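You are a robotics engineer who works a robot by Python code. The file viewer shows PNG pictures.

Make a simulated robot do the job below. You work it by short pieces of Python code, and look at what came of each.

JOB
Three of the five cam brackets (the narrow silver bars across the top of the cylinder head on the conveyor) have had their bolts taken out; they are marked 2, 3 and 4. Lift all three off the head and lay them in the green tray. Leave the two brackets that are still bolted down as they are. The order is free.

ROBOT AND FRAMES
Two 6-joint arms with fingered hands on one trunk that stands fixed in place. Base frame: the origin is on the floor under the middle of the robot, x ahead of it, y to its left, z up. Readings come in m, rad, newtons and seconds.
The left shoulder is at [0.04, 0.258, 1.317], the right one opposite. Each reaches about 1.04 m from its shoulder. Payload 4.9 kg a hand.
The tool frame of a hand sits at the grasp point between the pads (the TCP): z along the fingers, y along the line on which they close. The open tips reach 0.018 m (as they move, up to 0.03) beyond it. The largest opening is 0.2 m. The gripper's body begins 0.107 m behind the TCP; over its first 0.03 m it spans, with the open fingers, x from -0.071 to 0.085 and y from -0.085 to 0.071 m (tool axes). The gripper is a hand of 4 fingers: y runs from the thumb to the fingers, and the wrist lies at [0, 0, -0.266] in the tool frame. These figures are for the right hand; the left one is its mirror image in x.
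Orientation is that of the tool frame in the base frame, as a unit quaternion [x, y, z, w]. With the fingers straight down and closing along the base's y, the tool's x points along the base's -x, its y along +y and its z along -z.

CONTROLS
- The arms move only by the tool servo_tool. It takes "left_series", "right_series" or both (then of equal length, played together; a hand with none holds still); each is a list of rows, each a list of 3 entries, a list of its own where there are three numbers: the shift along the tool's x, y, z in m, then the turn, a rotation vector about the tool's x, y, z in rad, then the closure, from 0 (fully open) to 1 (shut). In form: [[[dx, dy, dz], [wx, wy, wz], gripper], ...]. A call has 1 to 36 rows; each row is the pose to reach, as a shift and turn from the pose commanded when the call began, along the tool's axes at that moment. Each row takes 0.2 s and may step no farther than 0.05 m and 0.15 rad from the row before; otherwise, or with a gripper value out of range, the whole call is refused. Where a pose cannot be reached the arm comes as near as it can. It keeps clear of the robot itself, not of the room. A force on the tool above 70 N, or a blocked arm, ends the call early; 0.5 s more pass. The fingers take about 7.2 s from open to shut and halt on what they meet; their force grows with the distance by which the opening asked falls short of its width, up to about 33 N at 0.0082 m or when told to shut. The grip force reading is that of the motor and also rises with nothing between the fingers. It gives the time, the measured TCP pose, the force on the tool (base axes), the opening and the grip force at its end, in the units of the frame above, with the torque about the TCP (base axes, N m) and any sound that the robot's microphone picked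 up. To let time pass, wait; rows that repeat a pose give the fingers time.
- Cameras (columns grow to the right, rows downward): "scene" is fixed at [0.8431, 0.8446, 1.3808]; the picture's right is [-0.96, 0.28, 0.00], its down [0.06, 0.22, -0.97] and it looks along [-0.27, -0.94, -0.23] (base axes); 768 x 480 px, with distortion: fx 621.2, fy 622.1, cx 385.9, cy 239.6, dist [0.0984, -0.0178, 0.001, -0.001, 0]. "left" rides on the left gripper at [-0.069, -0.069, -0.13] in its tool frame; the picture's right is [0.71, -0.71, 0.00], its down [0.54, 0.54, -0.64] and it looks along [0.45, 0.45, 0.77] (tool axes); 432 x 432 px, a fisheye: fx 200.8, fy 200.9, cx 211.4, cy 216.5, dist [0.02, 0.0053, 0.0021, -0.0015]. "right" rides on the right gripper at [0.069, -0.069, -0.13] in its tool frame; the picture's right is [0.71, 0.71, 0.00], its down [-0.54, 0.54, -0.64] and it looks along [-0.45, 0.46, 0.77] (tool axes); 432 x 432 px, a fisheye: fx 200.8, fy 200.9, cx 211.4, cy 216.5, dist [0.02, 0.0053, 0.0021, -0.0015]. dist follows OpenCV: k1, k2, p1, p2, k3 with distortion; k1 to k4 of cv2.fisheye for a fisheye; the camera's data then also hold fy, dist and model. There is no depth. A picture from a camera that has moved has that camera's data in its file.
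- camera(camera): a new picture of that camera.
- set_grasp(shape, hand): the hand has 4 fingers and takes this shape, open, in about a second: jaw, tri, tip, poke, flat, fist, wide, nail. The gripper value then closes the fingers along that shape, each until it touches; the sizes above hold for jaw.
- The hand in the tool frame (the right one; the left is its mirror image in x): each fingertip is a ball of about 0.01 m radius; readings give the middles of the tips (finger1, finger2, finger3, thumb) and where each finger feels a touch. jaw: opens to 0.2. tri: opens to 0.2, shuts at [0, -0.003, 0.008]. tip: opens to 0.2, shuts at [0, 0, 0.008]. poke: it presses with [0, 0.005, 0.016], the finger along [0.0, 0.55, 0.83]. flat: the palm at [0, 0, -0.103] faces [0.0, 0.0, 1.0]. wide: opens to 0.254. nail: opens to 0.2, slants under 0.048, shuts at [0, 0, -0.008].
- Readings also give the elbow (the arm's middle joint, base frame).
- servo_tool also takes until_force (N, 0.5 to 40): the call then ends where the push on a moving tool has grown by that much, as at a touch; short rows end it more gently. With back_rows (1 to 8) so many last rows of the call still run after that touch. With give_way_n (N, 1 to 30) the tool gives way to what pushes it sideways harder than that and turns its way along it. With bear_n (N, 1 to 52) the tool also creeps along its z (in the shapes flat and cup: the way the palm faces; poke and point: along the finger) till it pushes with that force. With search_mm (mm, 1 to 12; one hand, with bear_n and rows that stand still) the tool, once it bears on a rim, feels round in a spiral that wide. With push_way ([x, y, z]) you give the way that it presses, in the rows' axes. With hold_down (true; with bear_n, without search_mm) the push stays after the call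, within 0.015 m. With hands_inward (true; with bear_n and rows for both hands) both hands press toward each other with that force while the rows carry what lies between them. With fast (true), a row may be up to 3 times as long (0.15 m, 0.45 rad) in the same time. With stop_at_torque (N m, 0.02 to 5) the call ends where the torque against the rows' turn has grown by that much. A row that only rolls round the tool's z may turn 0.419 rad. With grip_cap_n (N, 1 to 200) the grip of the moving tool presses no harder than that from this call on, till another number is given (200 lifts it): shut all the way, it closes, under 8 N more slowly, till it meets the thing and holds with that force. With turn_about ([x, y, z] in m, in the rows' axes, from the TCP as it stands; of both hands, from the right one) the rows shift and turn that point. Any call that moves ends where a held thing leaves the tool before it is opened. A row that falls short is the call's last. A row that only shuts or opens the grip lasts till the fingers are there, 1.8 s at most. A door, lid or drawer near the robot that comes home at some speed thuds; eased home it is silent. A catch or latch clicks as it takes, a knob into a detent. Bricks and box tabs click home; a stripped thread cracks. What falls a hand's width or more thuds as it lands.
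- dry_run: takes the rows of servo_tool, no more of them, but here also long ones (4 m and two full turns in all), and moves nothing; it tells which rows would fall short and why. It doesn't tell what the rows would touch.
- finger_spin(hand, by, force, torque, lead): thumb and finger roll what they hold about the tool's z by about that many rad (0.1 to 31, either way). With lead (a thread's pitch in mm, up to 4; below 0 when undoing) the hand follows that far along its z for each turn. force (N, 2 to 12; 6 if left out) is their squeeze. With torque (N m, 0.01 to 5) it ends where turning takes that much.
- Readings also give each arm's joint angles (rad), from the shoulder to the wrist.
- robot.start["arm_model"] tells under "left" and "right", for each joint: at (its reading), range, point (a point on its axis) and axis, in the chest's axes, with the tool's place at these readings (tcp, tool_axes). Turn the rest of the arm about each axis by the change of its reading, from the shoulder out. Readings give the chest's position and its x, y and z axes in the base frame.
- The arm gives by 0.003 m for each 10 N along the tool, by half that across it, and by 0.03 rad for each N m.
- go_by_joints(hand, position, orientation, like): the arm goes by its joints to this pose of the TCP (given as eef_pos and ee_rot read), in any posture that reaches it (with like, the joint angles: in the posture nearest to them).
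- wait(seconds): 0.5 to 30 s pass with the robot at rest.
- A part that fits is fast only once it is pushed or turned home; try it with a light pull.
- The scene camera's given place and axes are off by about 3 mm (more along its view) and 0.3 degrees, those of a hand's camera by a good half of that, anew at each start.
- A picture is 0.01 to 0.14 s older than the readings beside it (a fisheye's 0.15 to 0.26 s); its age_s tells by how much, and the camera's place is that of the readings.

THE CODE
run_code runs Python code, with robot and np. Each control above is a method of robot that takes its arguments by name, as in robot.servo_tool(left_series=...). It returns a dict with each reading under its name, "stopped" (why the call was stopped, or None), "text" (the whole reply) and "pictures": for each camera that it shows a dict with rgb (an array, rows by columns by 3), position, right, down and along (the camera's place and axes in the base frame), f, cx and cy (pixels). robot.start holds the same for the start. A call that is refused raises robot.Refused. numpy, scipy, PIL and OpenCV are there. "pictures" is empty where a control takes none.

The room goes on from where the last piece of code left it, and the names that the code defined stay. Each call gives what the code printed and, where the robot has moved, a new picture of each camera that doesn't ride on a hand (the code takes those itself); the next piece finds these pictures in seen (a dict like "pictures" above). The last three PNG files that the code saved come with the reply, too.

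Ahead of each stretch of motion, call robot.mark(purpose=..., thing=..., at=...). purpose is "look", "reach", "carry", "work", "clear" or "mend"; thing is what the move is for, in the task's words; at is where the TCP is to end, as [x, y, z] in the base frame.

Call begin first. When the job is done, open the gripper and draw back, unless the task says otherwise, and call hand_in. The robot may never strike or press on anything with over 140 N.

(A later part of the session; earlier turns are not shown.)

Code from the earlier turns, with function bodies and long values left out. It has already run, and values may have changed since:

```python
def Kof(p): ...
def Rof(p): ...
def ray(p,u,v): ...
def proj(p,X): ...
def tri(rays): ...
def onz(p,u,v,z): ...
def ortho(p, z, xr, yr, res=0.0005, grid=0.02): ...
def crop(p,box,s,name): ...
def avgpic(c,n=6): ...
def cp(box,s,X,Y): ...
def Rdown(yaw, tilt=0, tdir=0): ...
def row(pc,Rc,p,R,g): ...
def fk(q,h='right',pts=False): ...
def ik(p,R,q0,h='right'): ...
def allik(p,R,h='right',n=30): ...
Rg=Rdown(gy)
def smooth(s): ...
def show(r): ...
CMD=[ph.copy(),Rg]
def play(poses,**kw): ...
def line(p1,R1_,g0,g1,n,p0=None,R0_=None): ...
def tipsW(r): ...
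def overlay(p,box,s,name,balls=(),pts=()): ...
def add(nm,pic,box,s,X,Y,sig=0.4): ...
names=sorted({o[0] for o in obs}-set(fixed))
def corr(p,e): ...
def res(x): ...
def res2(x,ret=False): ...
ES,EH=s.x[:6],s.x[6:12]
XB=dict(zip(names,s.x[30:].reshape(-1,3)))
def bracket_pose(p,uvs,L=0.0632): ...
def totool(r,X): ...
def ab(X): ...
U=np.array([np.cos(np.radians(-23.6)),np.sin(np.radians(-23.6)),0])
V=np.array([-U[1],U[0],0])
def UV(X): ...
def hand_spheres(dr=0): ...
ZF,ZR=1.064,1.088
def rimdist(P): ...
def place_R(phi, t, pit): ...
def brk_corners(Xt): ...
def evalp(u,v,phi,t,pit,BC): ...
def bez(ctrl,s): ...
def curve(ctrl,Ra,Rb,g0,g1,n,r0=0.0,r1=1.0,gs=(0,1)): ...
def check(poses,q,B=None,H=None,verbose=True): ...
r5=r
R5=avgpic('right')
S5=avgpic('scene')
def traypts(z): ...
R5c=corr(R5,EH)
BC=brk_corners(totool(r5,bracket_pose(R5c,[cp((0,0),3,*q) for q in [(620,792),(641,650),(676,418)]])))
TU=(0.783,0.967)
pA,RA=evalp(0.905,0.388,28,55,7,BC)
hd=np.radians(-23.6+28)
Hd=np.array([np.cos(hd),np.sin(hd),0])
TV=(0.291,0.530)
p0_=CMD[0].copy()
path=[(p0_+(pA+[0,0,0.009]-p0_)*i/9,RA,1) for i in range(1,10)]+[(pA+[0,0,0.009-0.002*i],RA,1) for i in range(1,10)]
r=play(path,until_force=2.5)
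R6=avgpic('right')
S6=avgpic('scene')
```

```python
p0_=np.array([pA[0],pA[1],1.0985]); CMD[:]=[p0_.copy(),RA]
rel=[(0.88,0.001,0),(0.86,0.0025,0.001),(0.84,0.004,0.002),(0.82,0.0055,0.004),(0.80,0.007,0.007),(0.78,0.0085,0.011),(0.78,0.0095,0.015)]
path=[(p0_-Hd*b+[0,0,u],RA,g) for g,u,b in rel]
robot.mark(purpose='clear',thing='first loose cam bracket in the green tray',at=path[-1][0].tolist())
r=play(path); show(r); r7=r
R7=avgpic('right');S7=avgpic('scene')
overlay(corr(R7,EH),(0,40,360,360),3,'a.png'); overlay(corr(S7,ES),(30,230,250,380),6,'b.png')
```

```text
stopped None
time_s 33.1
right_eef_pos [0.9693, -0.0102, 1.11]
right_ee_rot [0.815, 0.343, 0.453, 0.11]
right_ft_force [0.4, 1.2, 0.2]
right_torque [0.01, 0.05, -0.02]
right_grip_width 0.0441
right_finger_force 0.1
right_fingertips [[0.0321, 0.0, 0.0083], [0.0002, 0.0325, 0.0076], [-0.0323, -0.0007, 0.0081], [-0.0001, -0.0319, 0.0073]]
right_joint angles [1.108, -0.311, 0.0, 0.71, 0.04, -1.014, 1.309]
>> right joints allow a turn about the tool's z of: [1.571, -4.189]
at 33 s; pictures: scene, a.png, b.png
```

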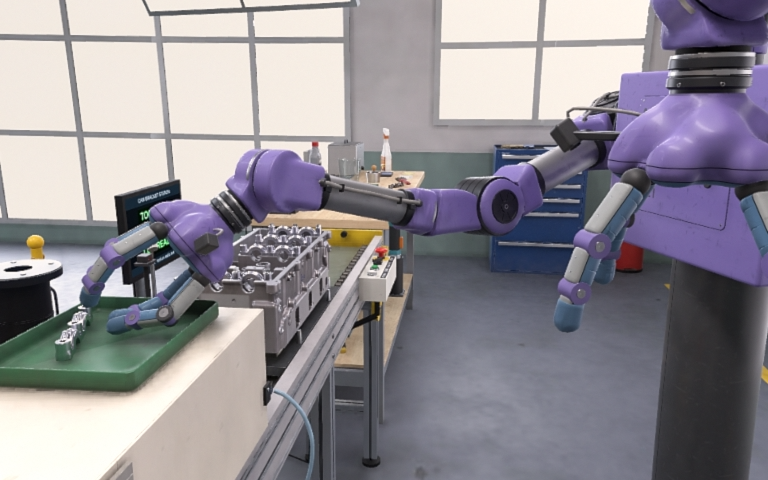

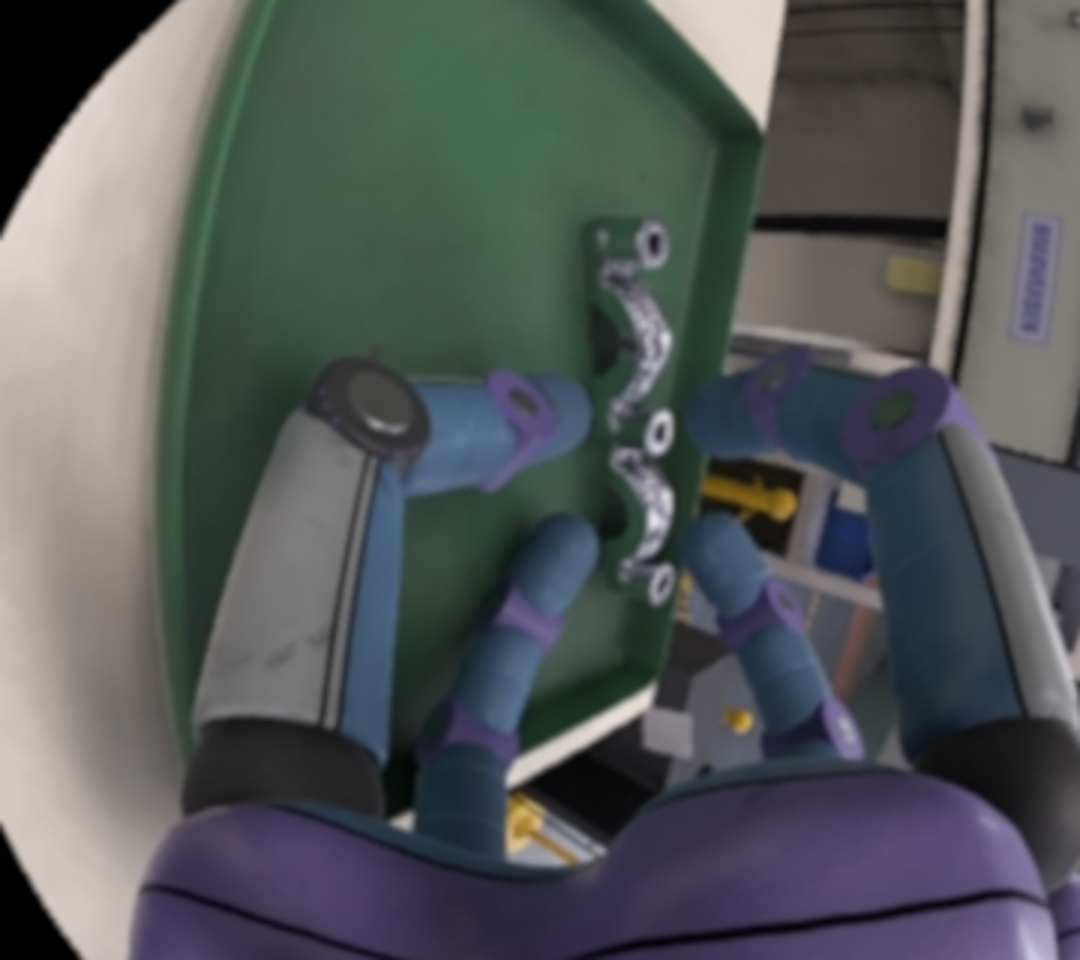

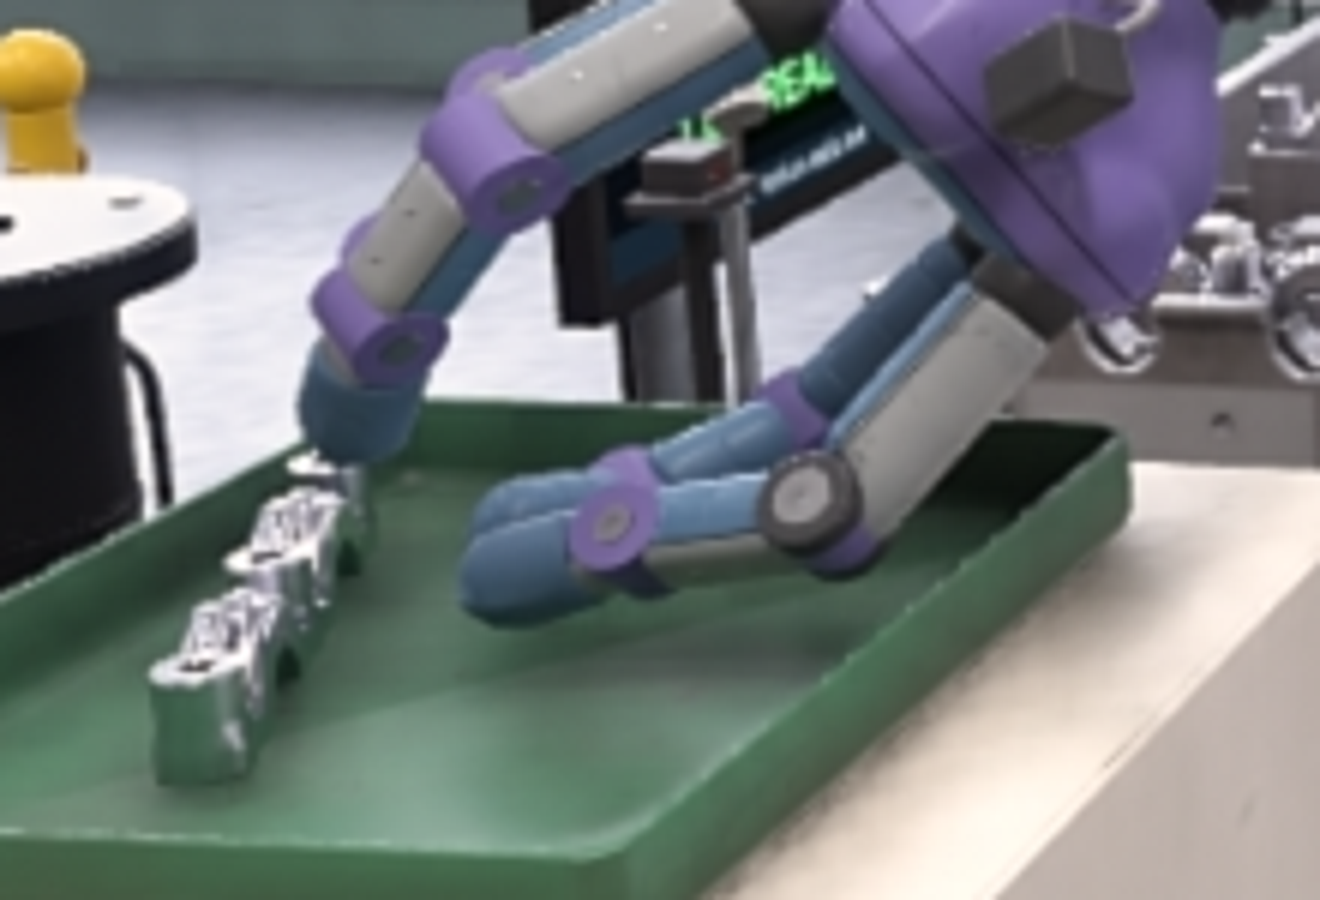

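```python
TA=np.array([tri([ray(corr(R7,EH),*cp((0,40),3,*a)),ray(corr(S7,ES),*cp((30,230),6,*b))])[0] for a,b in [((653,243),(198,668)),((659,431),(265,558)),((661,584),(325,463))]])
print(TA,UV(TA))
pg2=np.array([0.7086,-0.5724,1.034]); h2=pg2+[0,0,0.04]
path=curve([CMD[0],CMD[0]+[-0.02,0,0.13],h2+[0.03,0.06,0.17],h2],CMD[1],Rg,0.78,0.72,27,0.04,0.95,(0.3,0.7))
t=check(path,np.array(r['right_joint angles']),None,hand_spheres(0.015))
if 'every row is in reach' in t:
    robot.mark(purpose='reach',thing='cam bracket 3 (the middle one)',at=pg2.tolist())
    r=play(path); show(r); r8=r
    R8=avgpic('right');S8=avgpic('scene')
    overlay(corr(R8,EH),(36,40,396,300),4,'a.png',pts=[XB[n] for n in names if n[0]=='b' and n[1]!='0'])
```

```text
[[ 1.0114  0.0568  1.09  ]
 [ 1.0101 -0.0054  1.09  ]
 [ 1.0085 -0.0689  1.0895]] [[0.9041 0.9277 0.9517]
 [0.4569 0.3994 0.3406]]
[ 0.9692 -0.008   1.1108] [ 1.12 -0.31  0.69  0.04 -1.01  1.31] e0.0000 step 0.003 0.000 low 1.071 rim 0.008 g 0.78
[ 0.9676 -0.0091  1.1186] [ 1.12 -0.31  0.71  0.05 -1.04  1.31] e0.0000 step 0.008 0.000 low 1.079 rim 0.009 g 0.78
[ 0.964  -0.0133  1.1304] [ 1.11 -0.31  0.76  0.07 -1.08  1.31] e0.0000 step 0.013 0.000 low 1.091 rim 0.013 g 0.78
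[ 0.958  -0.0226  1.1438] [ 1.11 -0.3   0.82  0.14 -1.16  1.29] e0.0000 step 0.017 0.031 low 1.105 rim 0.024 g 0.78
[ 0.9498 -0.0374  1.157 ] [ 1.11 -0.28  0.88  0.22 -1.27  1.24] e0.0000 step 0.021 0.050 low 1.120 rim 0.033 g 0.78
[ 0.9396 -0.0571  1.1689] [ 1.1  -0.25  0.94  0.32 -1.38  1.21] e0.0000 step 0.025 0.058 low 1.133 rim 0.045 g 0.78
[ 0.928  -0.0808  1.179 ] [ 1.11 -0.21  0.99  0.42 -1.5   1.17] e0.0000 step 0.028 0.065 low 1.145 rim 0.060 g 0.78
[ 0.9151 -0.1078  1.1875] [ 1.11 -0.16  1.04  0.54 -1.63  1.14] e0.0000 step 0.031 0.072 low 1.154 rim 0.068 g 0.78
[ 0.9013 -0.1375  1.1941] [ 1.12 -0.11  1.07  0.66 -1.76  1.12] e0.0000 step 0.033 0.077 low 1.162 rim 0.087 g 0.78
[ 0.8868 -0.1694  1.199 ] [ 1.13 -0.05  1.09  0.78 -1.88  1.1 ] e0.0000 step 0.035 0.081 low 1.167 rim 0.113 g 0.77
[ 0.8717 -0.2028  1.2022] [ 1.15  0.01  1.1   0.9  -2.01  1.08] e0.0000 step 0.037 0.085 low 1.171 rim 0.145 g 0.76
[ 0.8563 -0.2374  1.2037] [ 1.16  0.07  1.09  1.02 -2.13  1.06] e0.0000 step 0.038 0.087 low 1.173 rim 0.170 g 0.76
[ 0.8407 -0.2726  1.2034] [ 1.18  0.12  1.08  1.13 -2.24  1.04] e0.0000 step 0.039 0.089 low 1.174 rim 0.198 g 0.75
[ 0.8251 -0.308   1.2013] [ 1.2   0.18  1.06  1.23 -2.35  1.01] e0.0000 step 0.039 0.089 low 1.173 rim 0.229 g 0.75
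[ 0.8097 -0.3431  1.1975] [ 1.21  0.23  1.02  1.31 -2.45  0.98] e0.0000 step 0.039 0.089 low 1.170 rim 0.260 g 0.74
[ 0.7947 -0.3775  1.1919] [ 1.23  0.27  0.99  1.39 -2.55  0.95] e0.0000 step 0.038 0.087 low 1.166 rim 0.291 g 0.74
[ 0.7803 -0.4106  1.1845] [ 1.24  0.31  0.95  1.44 -2.63  0.91] e0.0000 step 0.037 0.085 low 1.160 rim 0.321 g 0.73
[ 0.7667 -0.4418  1.1754] [ 1.25  0.35  0.91  1.47 -2.7   0.86] e0.0000 step 0.035 0.081 low 1.153 rim 0.351 g 0.72
[ 0.754  -0.4708  1.1645] [ 1.25  0.38  0.87  1.48 -2.74  0.79] e0.0000 step 0.033 0.077 low 1.143 rim 0.379 g 0.72
[ 0.7426 -0.4969  1.152 ] [ 1.25  0.4   0.83  1.46 -2.76  0.71] e0.0000 step 0.031 0.072 low 1.132 rim 0.402 g 0.72
[ 0.7327 -0.5195  1.1382] [ 1.25  0.42  0.8   1.42 -2.75  0.61] e0.0000 step 0.028 0.065 low 1.120 rim 0.423 g 0.72
[ 0.7244 -0.5381  1.1235] [ 1.24  0.44  0.78  1.36 -2.72  0.51] e0.0000 step 0.025 0.058 low 1.106 rim 0.440 g 0.72
[ 0.718  -0.5523  1.1087] [ 1.23  0.45  0.75  1.3  -2.68  0.42] e0.0000 step 0.021 0.050 low 1.093 rim 0.453 g 0.72
[ 0.7135 -0.5622  1.095 ] [ 1.21  0.46  0.75  1.27 -2.64  0.36] e0.0000 step 0.017 0.015 low 1.080 rim 0.462 g 0.72
[ 0.7106 -0.5683  1.0839] [ 1.19  0.47  0.76  1.26 -2.61  0.33] e0.0000 step 0.013 0.000 low 1.068 rim 0.468 g 0.72
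[ 0.7091 -0.5714  1.0766] [ 1.17  0.48  0.76  1.25 -2.59  0.31] e0.0000 step 0.008 0.000 low 1.061 rim 0.471 g 0.72
[ 0.7086 -0.5724  1.074 ] [ 1.17  0.48  0.76  1.24 -2.58  0.3 ] e0.0000 step 0.003 0.000 low 1.058 rim 0.472 g 0.72
every row is in reach
right fingertips at the last pose, as now bent (base frame): [[0.697, -0.543, 1.067], [0.738, -0.561, 1.067], [0.72, -0.602, 1.067], [0.679, -0.584, 1.067]]
stopped None
time_s 38.8
right_eef_pos [0.7078, -0.5713, 1.0751]
right_ee_rot [0.563, 0.826, -0.002, -0.001]
right_ft_force [0.2, 0.0, -0.3]
right_torque [0.01, -0.03, 0.02]
right_grip_width 0.0546
right_finger_force 0.1
right_fingertips [[0.0376, -0.0005, 0.0076], [-0.0001, 0.0375, 0.0083], [-0.0371, 0.0001, 0.0078], [-0.0004, -0.0371, 0.0078]]
right_joint angles [1.169, 0.476, 0.0, 0.763, 1.246, -2.587, 0.309]
>> right joints allow a turn about the tool's z of: [2.618, -3.316]
at 39 s; pictures: scene, a.png
```

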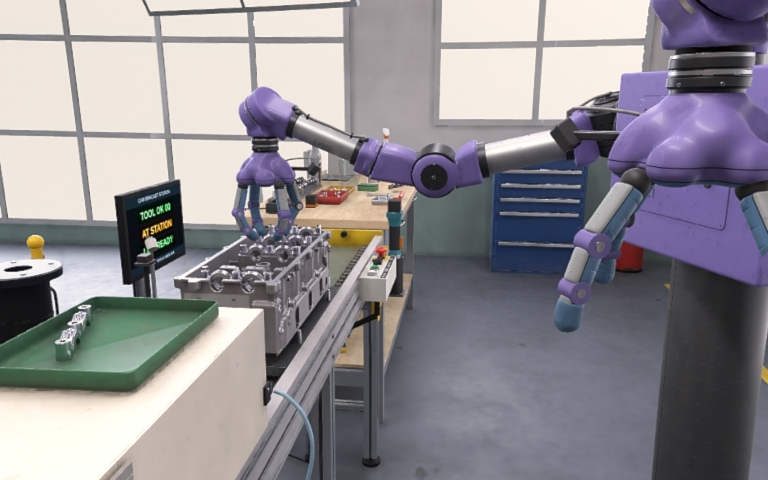

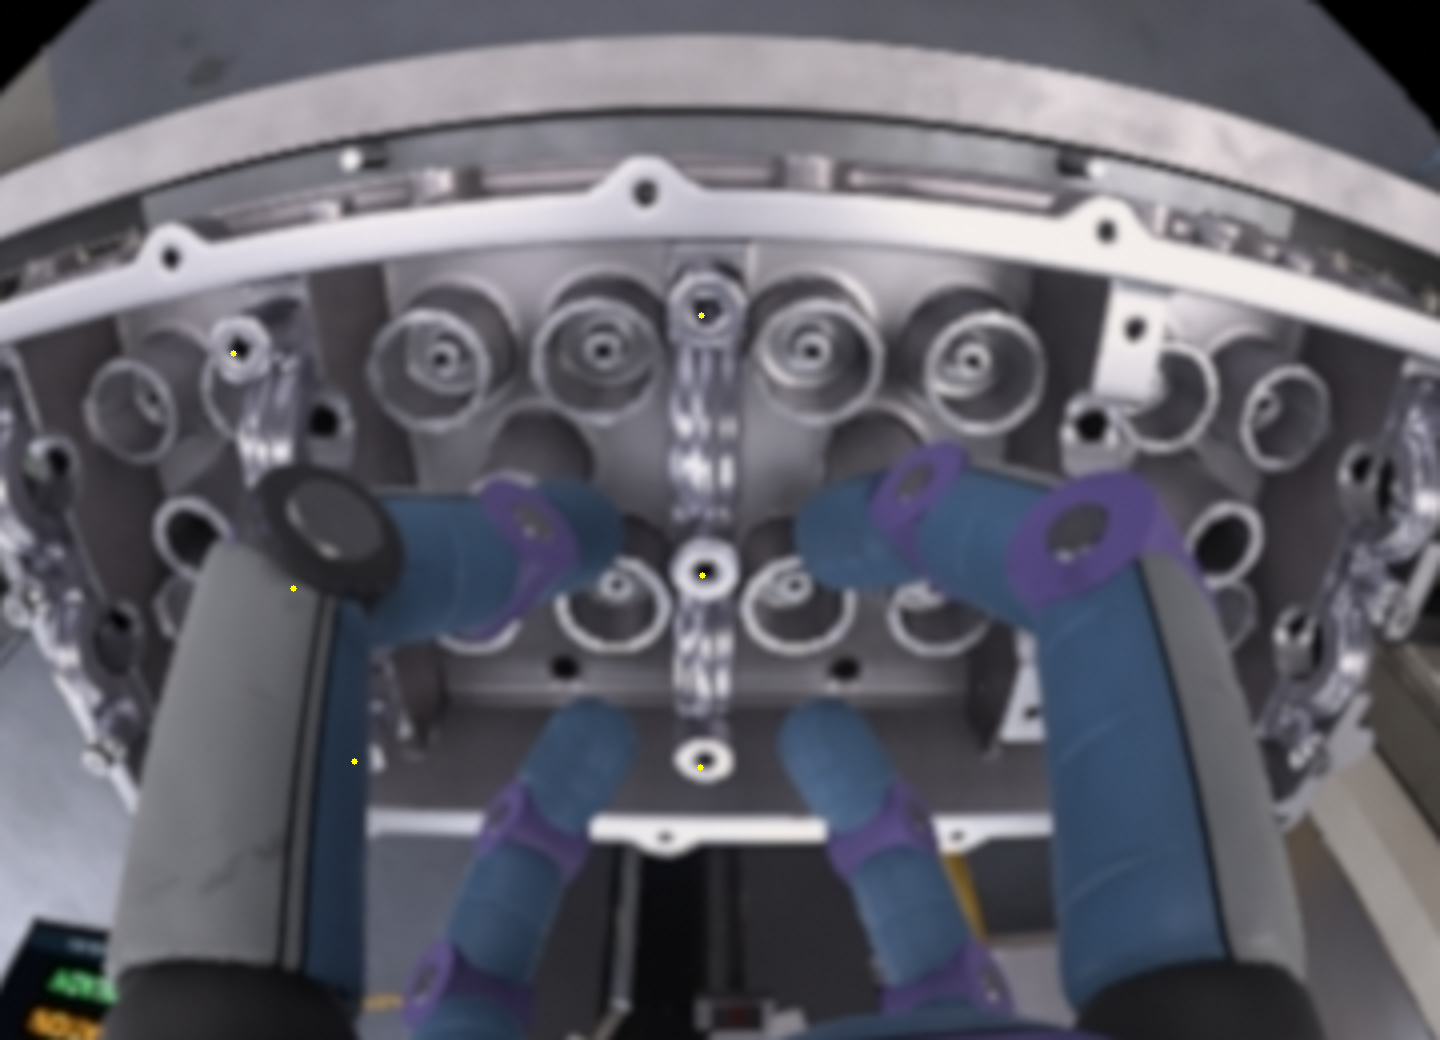

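```python
pg2=np.array([0.7082,-0.5720,1.034])
robot.mark(purpose='reach',thing='cam bracket 3 (the middle one)',at=pg2.tolist())
r=play(line(pg2,Rg,0.72,0.72,8),until_force=8); show(r)
if not r['stopped']:
    r=play([(pg2,Rg,1.0)]*2,grip_cap_n=20); show(r)
    if 0.018<r['right_grip_width']<0.036 and r['right_finger_force']>15:
        robot.mark(purpose='carry',thing='cam bracket 3 (the middle one)',at=(pg2+[0,0,0.06]).tolist())
        r=play(line(pg2+[0,0,0.06],Rg,1,1,7)); show(r)
r9=r
R9=avgpic('right');S9=avgpic('scene')
overlay(R9,(96,90,336,290),5,'a.png'); overlay(corr(S9,ES),(205,185,325,285),10,'b.png')
```

```text
stopped None
time_s 41.0
right_eef_pos [0.7079, -0.5714, 1.0363]
right_ee_rot [0.563, 0.826, -0.002, -0.001]
right_ft_force [-0.8, 0.2, -1.2]
right_torque [0.0, 0.0, 0.04]
right_grip_width 0.0546
right_finger_force 0.1
right_fingertips [[0.0377, -0.0002, 0.0071], [-0.0001, 0.0375, 0.0083], [-0.0371, 0.0001, 0.0078], [-0.0004, -0.0371, 0.0078]]
right_joint angles [1.105, 0.476, 0.0, 0.773, 1.187, -2.477, 0.234]
>> right joints allow a turn about the tool's z of: [2.618, -3.142]
stopped None
time_s 43.1
right_eef_pos [0.7078, -0.5716, 1.0359]
right_ee_rot [0.563, 0.826, -0.002, -0.001]
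right_ft_force [-0.1, 0.1, 0.8]
right_torque [0.01, 0.02, -0.03]
right_grip_width 0.0232
right_finger_force 20.3
right_fingertips [[0.0181, 0.0058, 0.0052], [0.004, 0.0181, 0.0051], [-0.0151, -0.0051, 0.0054], [-0.0001, -0.0179, 0.0061]]
right_joint angles [1.103, 0.478, 0.0, 0.773, 1.187, -2.477, 0.234]
>> left_mean force: [-0.05, 0.0, -0.11]
>> right_mean force: [0.02, -0.09, 0.08]
>> right_touch: [[0.0142, 0.0006, 0.0046], [0.0004, 0.0117, 0.0052], [-0.0097, 0.0006, 0.0049], [0.0043, -0.0124, 0.0056]]
>> right joints allow a turn about the tool's z of: [2.618, -3.142]
stopped None
time_s 45.0
right_eef_pos [0.7075, -0.572, 1.0962]
right_ee_rot [0.563, 0.826, -0.002, -0.001]
right_ft_force [0.2, 0.5, -0.7]
right_torque [-0.01, 0.01, 0.06]
right_grip_width 0.0232
right_finger_force 20.3
right_fingertips [[0.0178, 0.0056, 0.0052], [0.004, 0.0181, 0.0051], [-0.0151, -0.0036, 0.0053], [0.0005, -0.0168, 0.0066]]
right_joint angles [1.201, 0.476, 0.0, 0.763, 1.295, -2.658, 0.365]
>> right_touch: [[0.0142, 0.0005, 0.005], [-0.0002, 0.0131, 0.0063], [-0.0112, 0.0006, 0.0051], [0.0047, -0.0119, 0.0061]]
>> right joints allow a turn about the tool's z of: [2.618, -3.316]
at 45 s; pictures: scene, a.png, b.png
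```

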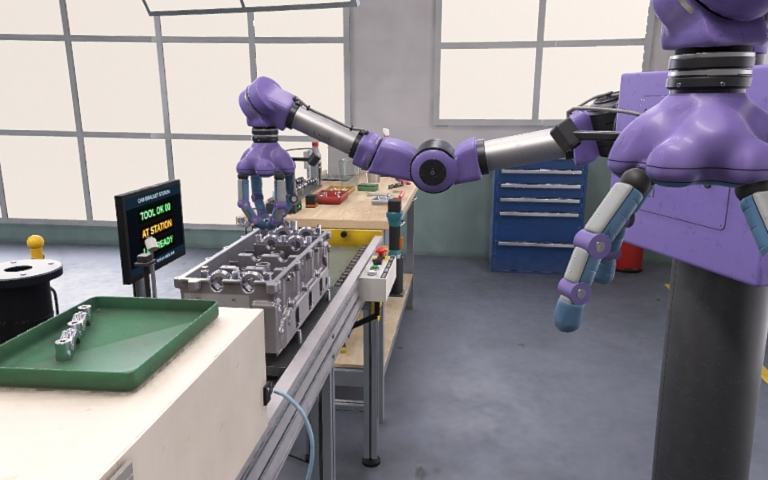

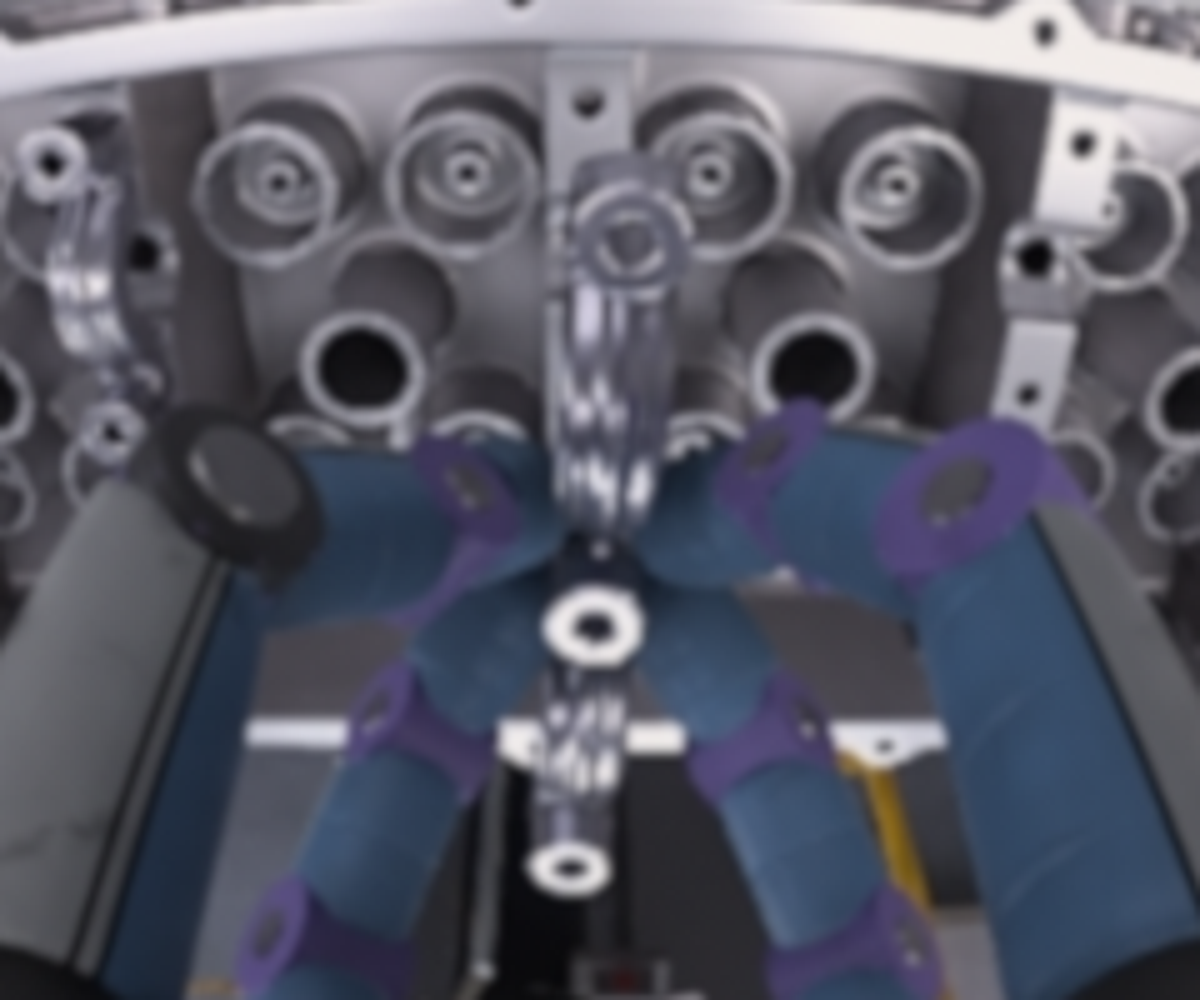

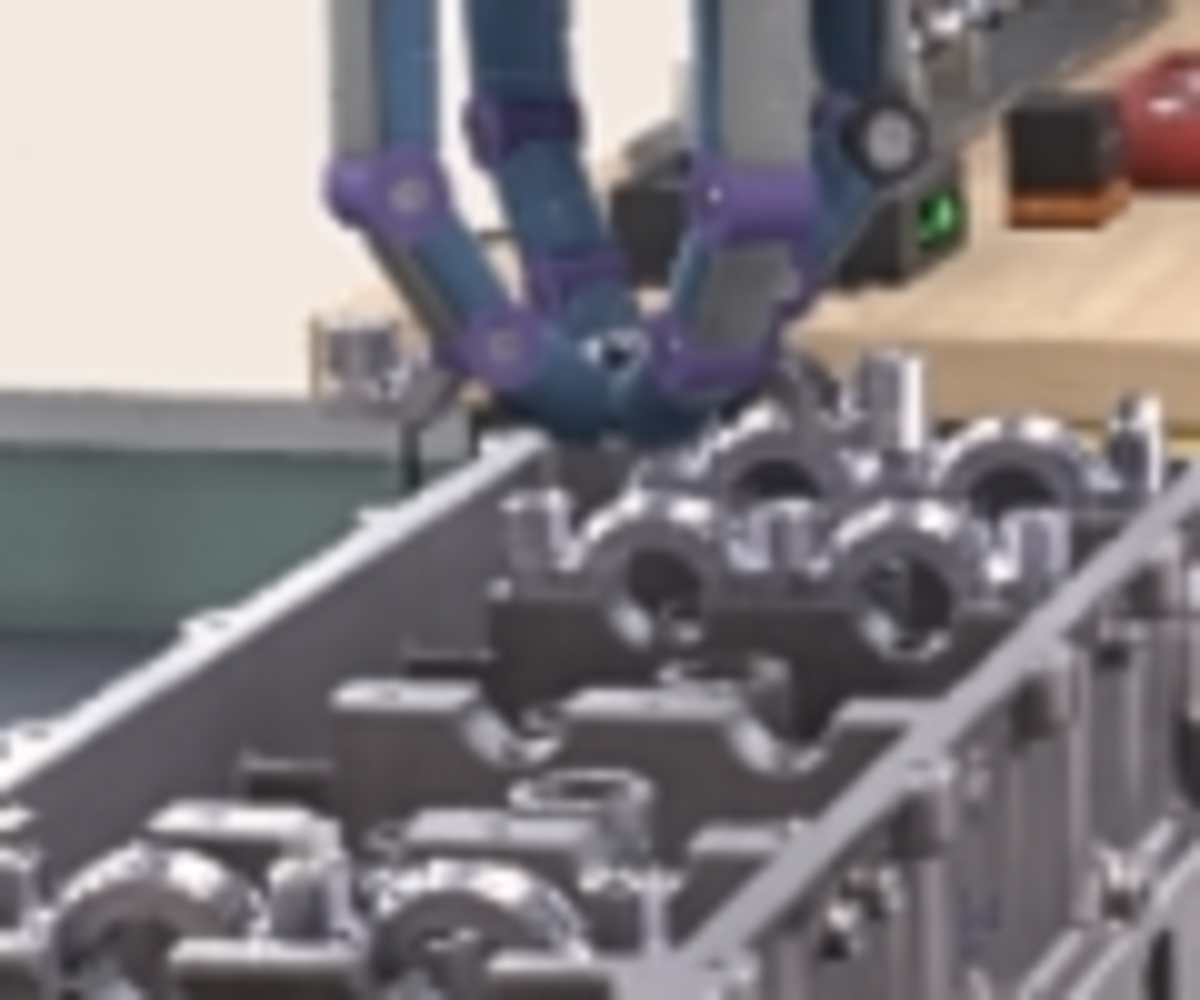

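```python
ZF=1.068
BC=brk_corners(totool(r9,bracket_pose(corr(R9,EH),[cp((96,90),5,*q) for q in [(570,867),(594,627),(630,241)]])))
evalp(0.852,0.381,28,40,5,BC)
pB,RB=evalp(0.879,0.384,28,47,6,BC)
hB=pB+[0,0,0.022]
path=curve([CMD[0],CMD[0]+[0.02,0.03,0.08],hB+[-0.02,-0.06,0.13],hB],CMD[1],RB,1,1,24,0.03,0.96)
t=check(path,np.array(r['right_joint angles']),BC)
```

```text
(0.852, 0.381, 28, 40, 5) p [0.9333 0.008  1.0934] elbow 0.51 q2 -0.33 e 0.0000 rimclear 0.000 brk low 0.002 com 0.024 margins u 0.033 0.067 v 0.018
(0.879, 0.384, 28, 47, 6) p [ 0.9592 -0.      1.0949] elbow 0.51 q2 -0.31 e 0.0000 rimclear 0.014 brk low 0.002 com 0.026 margins u 0.060 0.040 v 0.022
[ 0.709  -0.5707  1.097 ] [ 1.21  0.47  0.76  1.29 -2.65  0.36] e0.0000 step 0.003 0.000 low 1.081 rim 0.478 g 1.00
[ 0.712  -0.5654  1.1046] [ 1.22  0.46  0.75  1.29 -2.67  0.38] e0.0000 step 0.010 0.000 low 1.089 rim 0.473 g 1.00
[ 0.7174 -0.5547  1.1144] [ 1.24  0.45  0.75  1.31 -2.69  0.42] e0.0000 step 0.015 0.019 low 1.099 rim 0.463 g 1.00
[ 0.7252 -0.5387  1.1248] [ 1.25  0.43  0.76  1.35 -2.71  0.5 ] e0.0000 step 0.021 0.046 low 1.108 rim 0.447 g 1.00
[ 0.735  -0.5177  1.135 ] [ 1.26  0.41  0.78  1.38 -2.72  0.59] e0.0000 step 0.025 0.056 low 1.118 rim 0.426 g 1.00
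[ 0.7466 -0.4926  1.1449] [ 1.26  0.39  0.81  1.4  -2.71  0.68] e0.0000 step 0.029 0.065 low 1.127 rim 0.401 g 1.00
[ 0.7596 -0.4639  1.154 ] [ 1.26  0.36  0.84  1.41 -2.69  0.75] e0.0000 step 0.033 0.073 low 1.136 rim 0.373 g 1.00
[ 0.7739 -0.4323  1.1624] [ 1.25  0.32  0.87  1.39 -2.64  0.82] e0.0000 step 0.036 0.079 low 1.143 rim 0.343 g 1.00
[ 0.7891 -0.3983  1.1698] [ 1.25  0.28  0.9   1.35 -2.57  0.88] e0.0000 step 0.038 0.084 low 1.150 rim 0.312 g 1.00
[ 0.805  -0.3624  1.1761] [ 1.24  0.23  0.93  1.29 -2.48  0.93] e0.0000 step 0.040 0.088 low 1.155 rim 0.278 g 1.00
[ 0.8214 -0.3253  1.1813] [ 1.23  0.18  0.96  1.21 -2.39  0.97] e0.0000 step 0.041 0.091 low 1.160 rim 0.243 g 1.00
[ 0.838  -0.2875  1.185 ] [ 1.22  0.13  0.97  1.12 -2.29  1.01] e0.0000 step 0.041 0.092 low 1.163 rim 0.209 g 1.00
[ 0.8546 -0.2495  1.1873] [ 1.21  0.07  0.98  1.01 -2.18  1.05] e0.0000 step 0.041 0.092 low 1.165 rim 0.175 g 1.00
[ 0.8709 -0.212   1.188 ] [ 1.21  0.01  0.98  0.9  -2.06  1.08] e0.0000 step 0.041 0.091 low 1.165 rim 0.144 g 1.00
[ 0.8866 -0.1755  1.187 ] [ 1.2  -0.05  0.96  0.79 -1.94  1.11] e0.0000 step 0.040 0.088 low 1.164 rim 0.116 g 1.00
[ 0.9015 -0.1407  1.184 ] [ 1.2  -0.11  0.93  0.67 -1.82  1.15] e0.0000 step 0.038 0.084 low 1.160 rim 0.088 g 1.00
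[ 0.9153 -0.1082  1.179 ] [ 1.2  -0.16  0.89  0.56 -1.69  1.19] e0.0000 step 0.036 0.079 low 1.155 rim 0.069 g 1.00
[ 0.9278 -0.0787  1.1718] [ 1.21 -0.2   0.84  0.45 -1.57  1.23] e0.0000 step 0.033 0.073 low 1.147 rim 0.059 g 1.00
[ 0.9384 -0.053   1.1625] [ 1.21 -0.24  0.77  0.35 -1.45  1.27] e0.0000 step 0.029 0.065 low 1.137 rim 0.050 g 1.00
[ 0.947  -0.0319  1.1514] [ 1.22 -0.27  0.71  0.26 -1.35  1.31] e0.0000 step 0.025 0.056 low 1.125 rim 0.043 g 1.00
[ 0.9532 -0.0164  1.1393] [ 1.23 -0.3   0.65  0.18 -1.26  1.35] e0.0000 step 0.021 0.046 low 1.112 rim 0.034 g 1.00
[ 0.9569 -0.0065  1.128 ] [ 1.25 -0.31  0.58  0.15 -1.2   1.36] e0.0000 step 0.015 0.004 low 1.101 rim 0.029 g 1.00
[ 0.9587 -0.0015  1.1199] [ 1.26 -0.31  0.54  0.13 -1.16  1.36] e0.0000 step 0.010 0.000 low 1.093 rim 0.026 g 1.00
[ 0.9592 -0.      1.1169] [ 1.26 -0.31  0.52  0.13 -1.15  1.36] e0.0000 step 0.003 0.000 low 1.090 rim 0.025 g 1.00
every row is in reach
right fingertips at the last pose, as now bent (base frame): [[0.973, 0.009, 1.128], [0.974, -0.01, 1.125], [0.954, -0.007, 1.104], [0.954, 0.013, 1.107]]
at 45 s; pictures: scene
```

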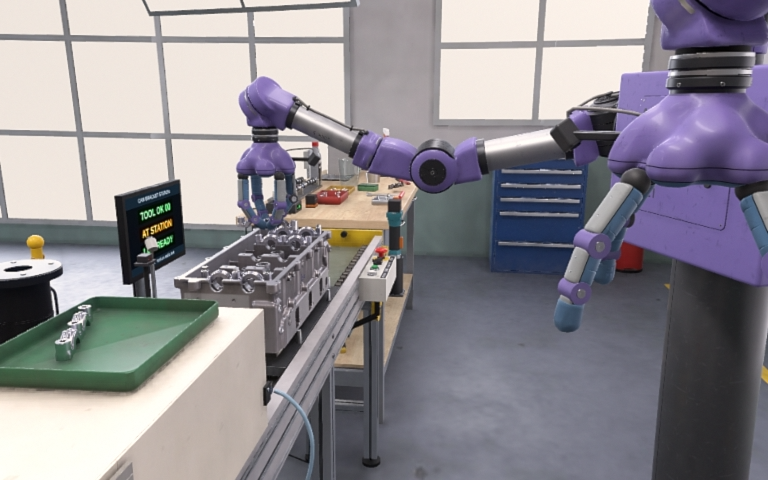

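```python
def setdown(pX,RX,thing):
    p0_=CMD[0].copy(); h=p0_[2]-pX[2]
    zs=list(np.arange(h-0.004,0.005,-0.004))+list(np.arange(0.004,-0.0071,-0.002))
    r=play([(pX+[0,0,z],RX,1) for z in zs],until_force=2.5); show(r)
    return r
robot.mark(purpose='carry',thing='cam bracket 3 to the green tray',at=pB.tolist())
r=play(path); show(r)
if not r['stopped']:
    r=setdown(pB,RB,'cam bracket 3')
    z=r['right_eef_pos'][2]
    if r['stopped'] and abs(z-pB[2])<0.005:
        p0_=np.array([pB[0],pB[1],z]); CMD[:]=[p0_.copy(),RB]
        path=[(p0_-Hd*b+[0,0,u*0.8],RB,g) for g,u,b in rel]
        robot.mark(purpose='clear',thing='cam bracket 3 in the green tray',at=path[-1][0].tolist())
        r=play(path); show(r)
R10=avgpic('right');S10=avgpic('scene')
overlay(corr(R10,EH),(0,40,360,360),3,'a.png'); overlay(corr(S10,ES),(30,230,250,380),6,'b.png')
```

```text
stopped None
time_s 50.3
right_eef_pos [0.9594, 0.0002, 1.1202]
right_ee_rot [0.841, 0.364, 0.39, 0.094]
right_ft_force [-0.7, 0.2, -0.5]
right_torque [-0.02, 0.0, 0.03]
right_grip_width 0.0233
right_finger_force 19.9
right_fingertips [[0.0187, 0.0062, 0.0048], [0.004, 0.0181, 0.0051], [-0.0154, -0.0035, 0.0059], [0.0005, -0.0168, 0.0066]]
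right_joint angles [1.267, -0.311, 0.0, 0.518, 0.126, -1.147, 1.36]
>> right_touch: [[0.0134, 0.0007, 0.0054], [-0.0012, 0.0127, 0.0061], [-0.0114, 0.0008, 0.0049], [0.0036, -0.012, 0.0058]]
>> right joints allow a turn about the tool's z of: [1.571, -4.363]
stopped stopped in row 10 (right hand): the force on the tool changed by as much as was asked; the commanded pose now lies on the row's line, as far along as the tool got
time_s 53.0
right_eef_pos [0.9605, 0.0002, 1.0953]
right_ee_rot [0.841, 0.364, 0.389, 0.095]
right_ft_force [-0.5, -0.6, 0.5]
right_torque [-0.06, 0.05, -0.02]
right_grip_width 0.0234
right_finger_force 20.0
right_fingertips [[0.0187, 0.0062, 0.0048], [0.004, 0.0181, 0.0051], [-0.0154, -0.0035, 0.0059], [0.0005, -0.0168, 0.0066]]
right_joint angles [1.239, -0.311, 0.0, 0.508, 0.103, -1.101, 1.347]
>> right_touch: [[0.014, 0.0001, 0.0048], [-0.0002, 0.0123, 0.0065], [-0.0108, 0.0011, 0.0045], [0.0046, -0.0118, 0.0061]]
>> right joints allow a turn about the tool's z of: [1.571, -4.363]
>> stopped in row 10 (right hand): the force on the tool changed by as much as was asked; the commanded pose now lies on the row's line, as far along as the tool got
stopped None
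time_s 54.9
right_eef_pos [0.9448, -0.0019, 1.1034]
right_ee_rot [0.84, 0.365, 0.389, 0.096]
right_ft_force [0.7, 0.6, 3.5]
right_torque [-0.11, 0.03, -0.01]
right_grip_width 0.0465
right_finger_force 0.0
right_fingertips [[0.0323, 0.0003, 0.0078], [0.0009, 0.0312, 0.0082], [-0.0352, 0.0029, 0.008], [-0.0002, -0.0318, 0.0087]]
right_joint angles [1.148, -0.325, 0.0, 0.693, 0.122, -1.216, 1.356]
>> right_touch: [-, -, [-0.0419, -0.0033, 0.015], -]
>> right joints allow a turn about the tool's z of: [1.571, -4.363]
at 55 s; pictures: scene, a.png, b.png
```

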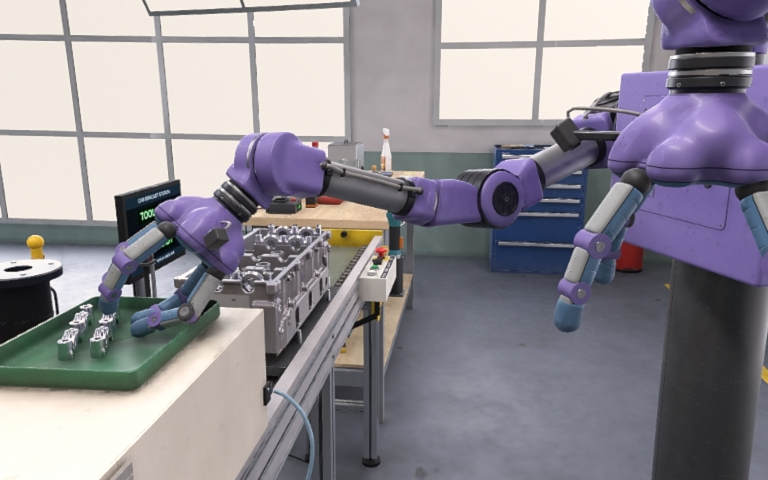

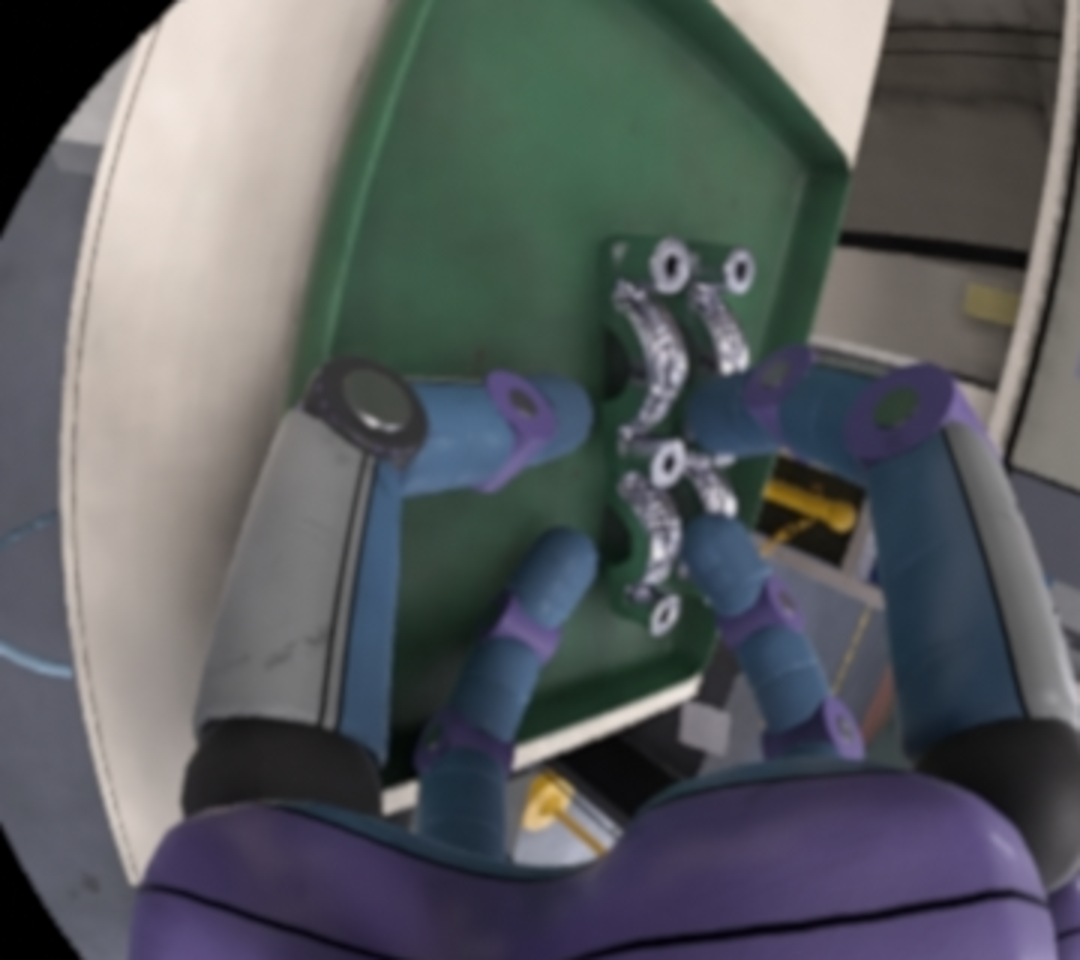

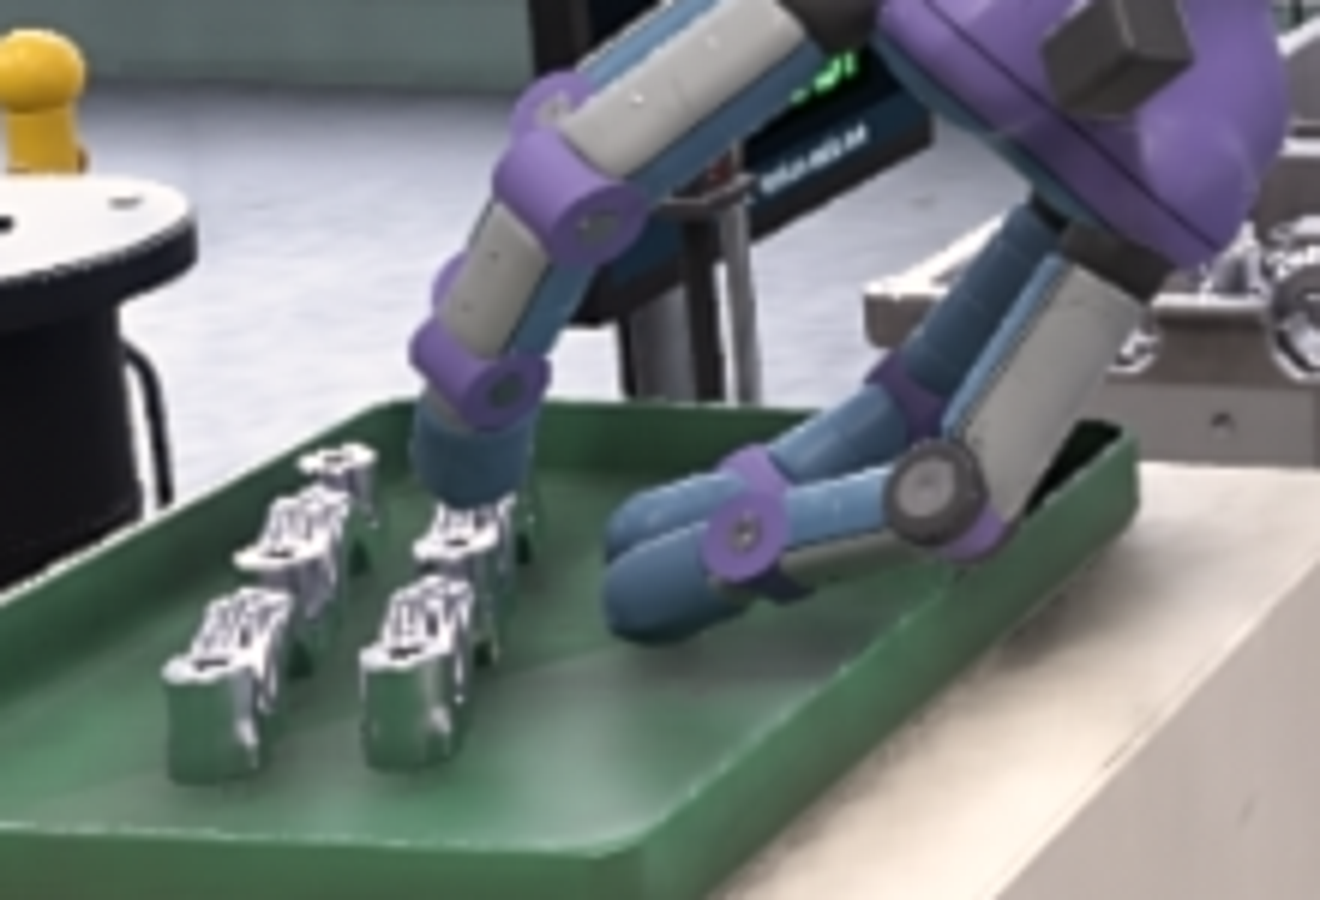

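```python
TB=np.array([onz(corr(R10,EH),*cp((0,40),3,*a),1.09) for a in [(670,266),(668,463),(664,615)]]);print(TB, onz(corr(R10,EH),*cp((0,40),3,739,271),1.09))
print([UV(onz(corr(R10,EH),*cp((0,40),3,*q),1.088)) for q in [(415,20),(320,340),(520,750),(660,692)]])
pg3=np.array([0.6652,-0.6700,1.034]); h3=pg3+[0,0,0.04]
path=curve([CMD[0],CMD[0]+[0,0,0.15],h3+[0.03,0.06,0.16],h3],CMD[1],Rg,0.78,0.72,29,0.05,0.95,(0.3,0.7))
t=check(path,np.array(r['right_joint angles']),None,hand_spheres(0.015))
if 'every row is in reach' in t:
    robot.mark(purpose='reach',thing='last loose cam bracket',at=pg3.tolist())
    r=play(path); show(r); r11=r
    R11=avgpic('right');S11=avgpic('scene')
    overlay(corr(R11,EH),(36,40,396,300),4,'a.png',pts=[XB[n] for n in names if n[:2]=='b2'])
```

```text
[[ 0.9738  0.0588  1.09  ]
 [ 0.9731 -0.0024  1.09  ]
 [ 0.9717 -0.0642  1.09  ]] [1.008 0.054 1.09 ]
[array([0.7803, 0.4707]), array([0.7798, 0.4059]), array([0.859, 0.287]), array([0.9344, 0.2896])]
[ 0.9442 -0.0012  1.1057] [ 1.15 -0.32  0.69  0.13 -1.22  1.36] e0.0000 step 0.003 0.000 low 1.070 rim 0.004 g 0.78
[ 0.9438 -0.0023  1.1137] [ 1.16 -0.32  0.7   0.14 -1.24  1.36] e0.0000 step 0.008 0.000 low 1.078 rim 0.008 g 0.78
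[ 0.9421 -0.0064  1.1259] [ 1.16 -0.32  0.73  0.16 -1.28  1.37] e0.0000 step 0.013 0.000 low 1.091 rim 0.016 g 0.78
[ 0.9383 -0.0158  1.1401] [ 1.15 -0.31  0.79  0.19 -1.34  1.37] e0.0000 step 0.017 0.003 low 1.105 rim 0.025 g 0.78
[ 0.932  -0.0311  1.1541] [ 1.15 -0.29  0.84  0.27 -1.42  1.33] e0.0000 step 0.022 0.041 low 1.119 rim 0.033 g 0.78
[ 0.9236 -0.0515  1.1666] [ 1.15 -0.26  0.9   0.35 -1.52  1.3 ] e0.0000 step 0.025 0.048 low 1.133 rim 0.045 g 0.78
[ 0.9135 -0.0762  1.1773] [ 1.15 -0.22  0.95  0.45 -1.63  1.27] e0.0000 step 0.029 0.055 low 1.144 rim 0.061 g 0.78
[ 0.9019 -0.1044  1.1862] [ 1.15 -0.18  1.    0.55 -1.75  1.24] e0.0000 step 0.032 0.060 low 1.154 rim 0.069 g 0.78
[ 0.8892 -0.1354  1.1933] [ 1.15 -0.12  1.05  0.67 -1.86  1.22] e0.0000 step 0.034 0.065 low 1.162 rim 0.089 g 0.78
[ 0.8755 -0.1687  1.1987] [ 1.15 -0.07  1.08  0.78 -1.98  1.2 ] e0.0000 step 0.036 0.069 low 1.169 rim 0.117 g 0.77
[ 0.861  -0.2039  1.2025] [ 1.16 -0.    1.1   0.91 -2.09  1.18] e0.0000 step 0.038 0.073 low 1.173 rim 0.147 g 0.77
[ 0.846  -0.2404  1.2047] [ 1.16  0.06  1.11  1.03 -2.2   1.17] e0.0000 step 0.040 0.075 low 1.176 rim 0.175 g 0.76
[ 0.8305 -0.2779  1.2054] [ 1.17  0.12  1.11  1.15 -2.31  1.15] e0.0000 step 0.041 0.077 low 1.177 rim 0.206 g 0.76
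[ 0.8148 -0.3159  1.2046] [ 1.18  0.19  1.1   1.26 -2.41  1.13] e0.0000 step 0.041 0.078 low 1.177 rim 0.240 g 0.75
[ 0.799  -0.3541  1.2023] [ 1.19  0.25  1.08  1.37 -2.51  1.11] e0.0000 step 0.041 0.079 low 1.176 rim 0.274 g 0.75
[ 0.7833 -0.392   1.1986] [ 1.2   0.3   1.05  1.46 -2.61  1.08] e0.0000 step 0.041 0.078 low 1.173 rim 0.309 g 0.74
[ 0.7679 -0.4291  1.1935] [ 1.21  0.36  1.02  1.54 -2.69  1.04] e0.0000 step 0.041 0.077 low 1.169 rim 0.344 g 0.74
[ 0.7529 -0.4652  1.1869] [ 1.22  0.4   0.98  1.6  -2.76  0.99] e0.0000 step 0.040 0.075 low 1.164 rim 0.379 g 0.73
[ 0.7385 -0.4996  1.179 ] [ 1.23  0.45  0.93  1.62 -2.81  0.92] e0.0000 step 0.038 0.073 low 1.157 rim 0.413 g 0.73
[ 0.7248 -0.5321  1.1697] [ 1.24  0.48  0.89  1.61 -2.83  0.83] e0.0000 step 0.036 0.069 low 1.149 rim 0.444 g 0.72
[ 0.7122 -0.5622  1.1592] [ 1.24  0.51  0.84  1.57 -2.82  0.71] e0.0000 step 0.034 0.065 low 1.139 rim 0.473 g 0.72
[ 0.7007 -0.5893  1.1474] [ 1.25  0.54  0.8   1.49 -2.77  0.57] e0.0000 step 0.032 0.060 low 1.129 rim 0.499 g 0.72
[ 0.6906 -0.6129  1.1345] [ 1.25  0.56  0.75  1.41 -2.72  0.43] e0.0000 step 0.029 0.055 low 1.117 rim 0.522 g 0.72
[ 0.6821 -0.6327  1.121 ] [ 1.25  0.58  0.72  1.33 -2.65  0.31] e0.0000 step 0.025 0.048 low 1.105 rim 0.542 g 0.72
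[ 0.6753 -0.648   1.1073] [ 1.24  0.59  0.69  1.26 -2.6   0.2 ] e0.0000 step 0.022 0.041 low 1.092 rim 0.557 g 0.72
[ 0.6704 -0.6589  1.0944] [ 1.22  0.61  0.68  1.23 -2.55  0.15] e0.0000 step 0.018 0.003 low 1.079 rim 0.568 g 0.72
[ 0.6673 -0.6656  1.0837] [ 1.21  0.62  0.67  1.21 -2.51  0.11] e0.0000 step 0.013 0.000 low 1.068 rim 0.574 g 0.72
[ 0.6657 -0.669   1.0766] [ 1.2   0.62  0.67  1.2  -2.49  0.09] e0.0000 step 0.008 0.000 low 1.061 rim 0.577 g 0.72
[ 0.6652 -0.67    1.074 ] [ 1.19  0.62  0.67  1.2  -2.48  0.08] e0.0000 step 0.003 0.000 low 1.058 rim 0.578 g 0.72
every row is in reach
right fingertips at the last pose, as now bent (base frame): [[0.653, -0.64, 1.064], [0.694, -0.658, 1.064], [0.681, -0.702, 1.064], [0.635, -0.682, 1.064]]
stopped None
time_s 61.1
right_eef_pos [0.6627, -0.6705, 1.0723]
right_ee_rot [0.564, 0.826, 0.0, -0.002]
right_ft_force [0.6, -0.2, 0.4]
right_torque [0.02, -0.05, -0.01]
right_grip_width 0.0556
right_finger_force 0.2
right_fingertips [[0.0374, 0.0, 0.0081], [0.001, 0.0368, 0.0083], [-0.0364, 0.0, 0.0076], [0.0001, -0.0366, 0.008]]
right_joint angles [1.183, 0.625, 0.0, 0.677, 1.208, -2.484, 0.091]
>> right joints allow a turn about the tool's z of: [2.793, -2.967]
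at 61 s; pictures: scene, a.png
```

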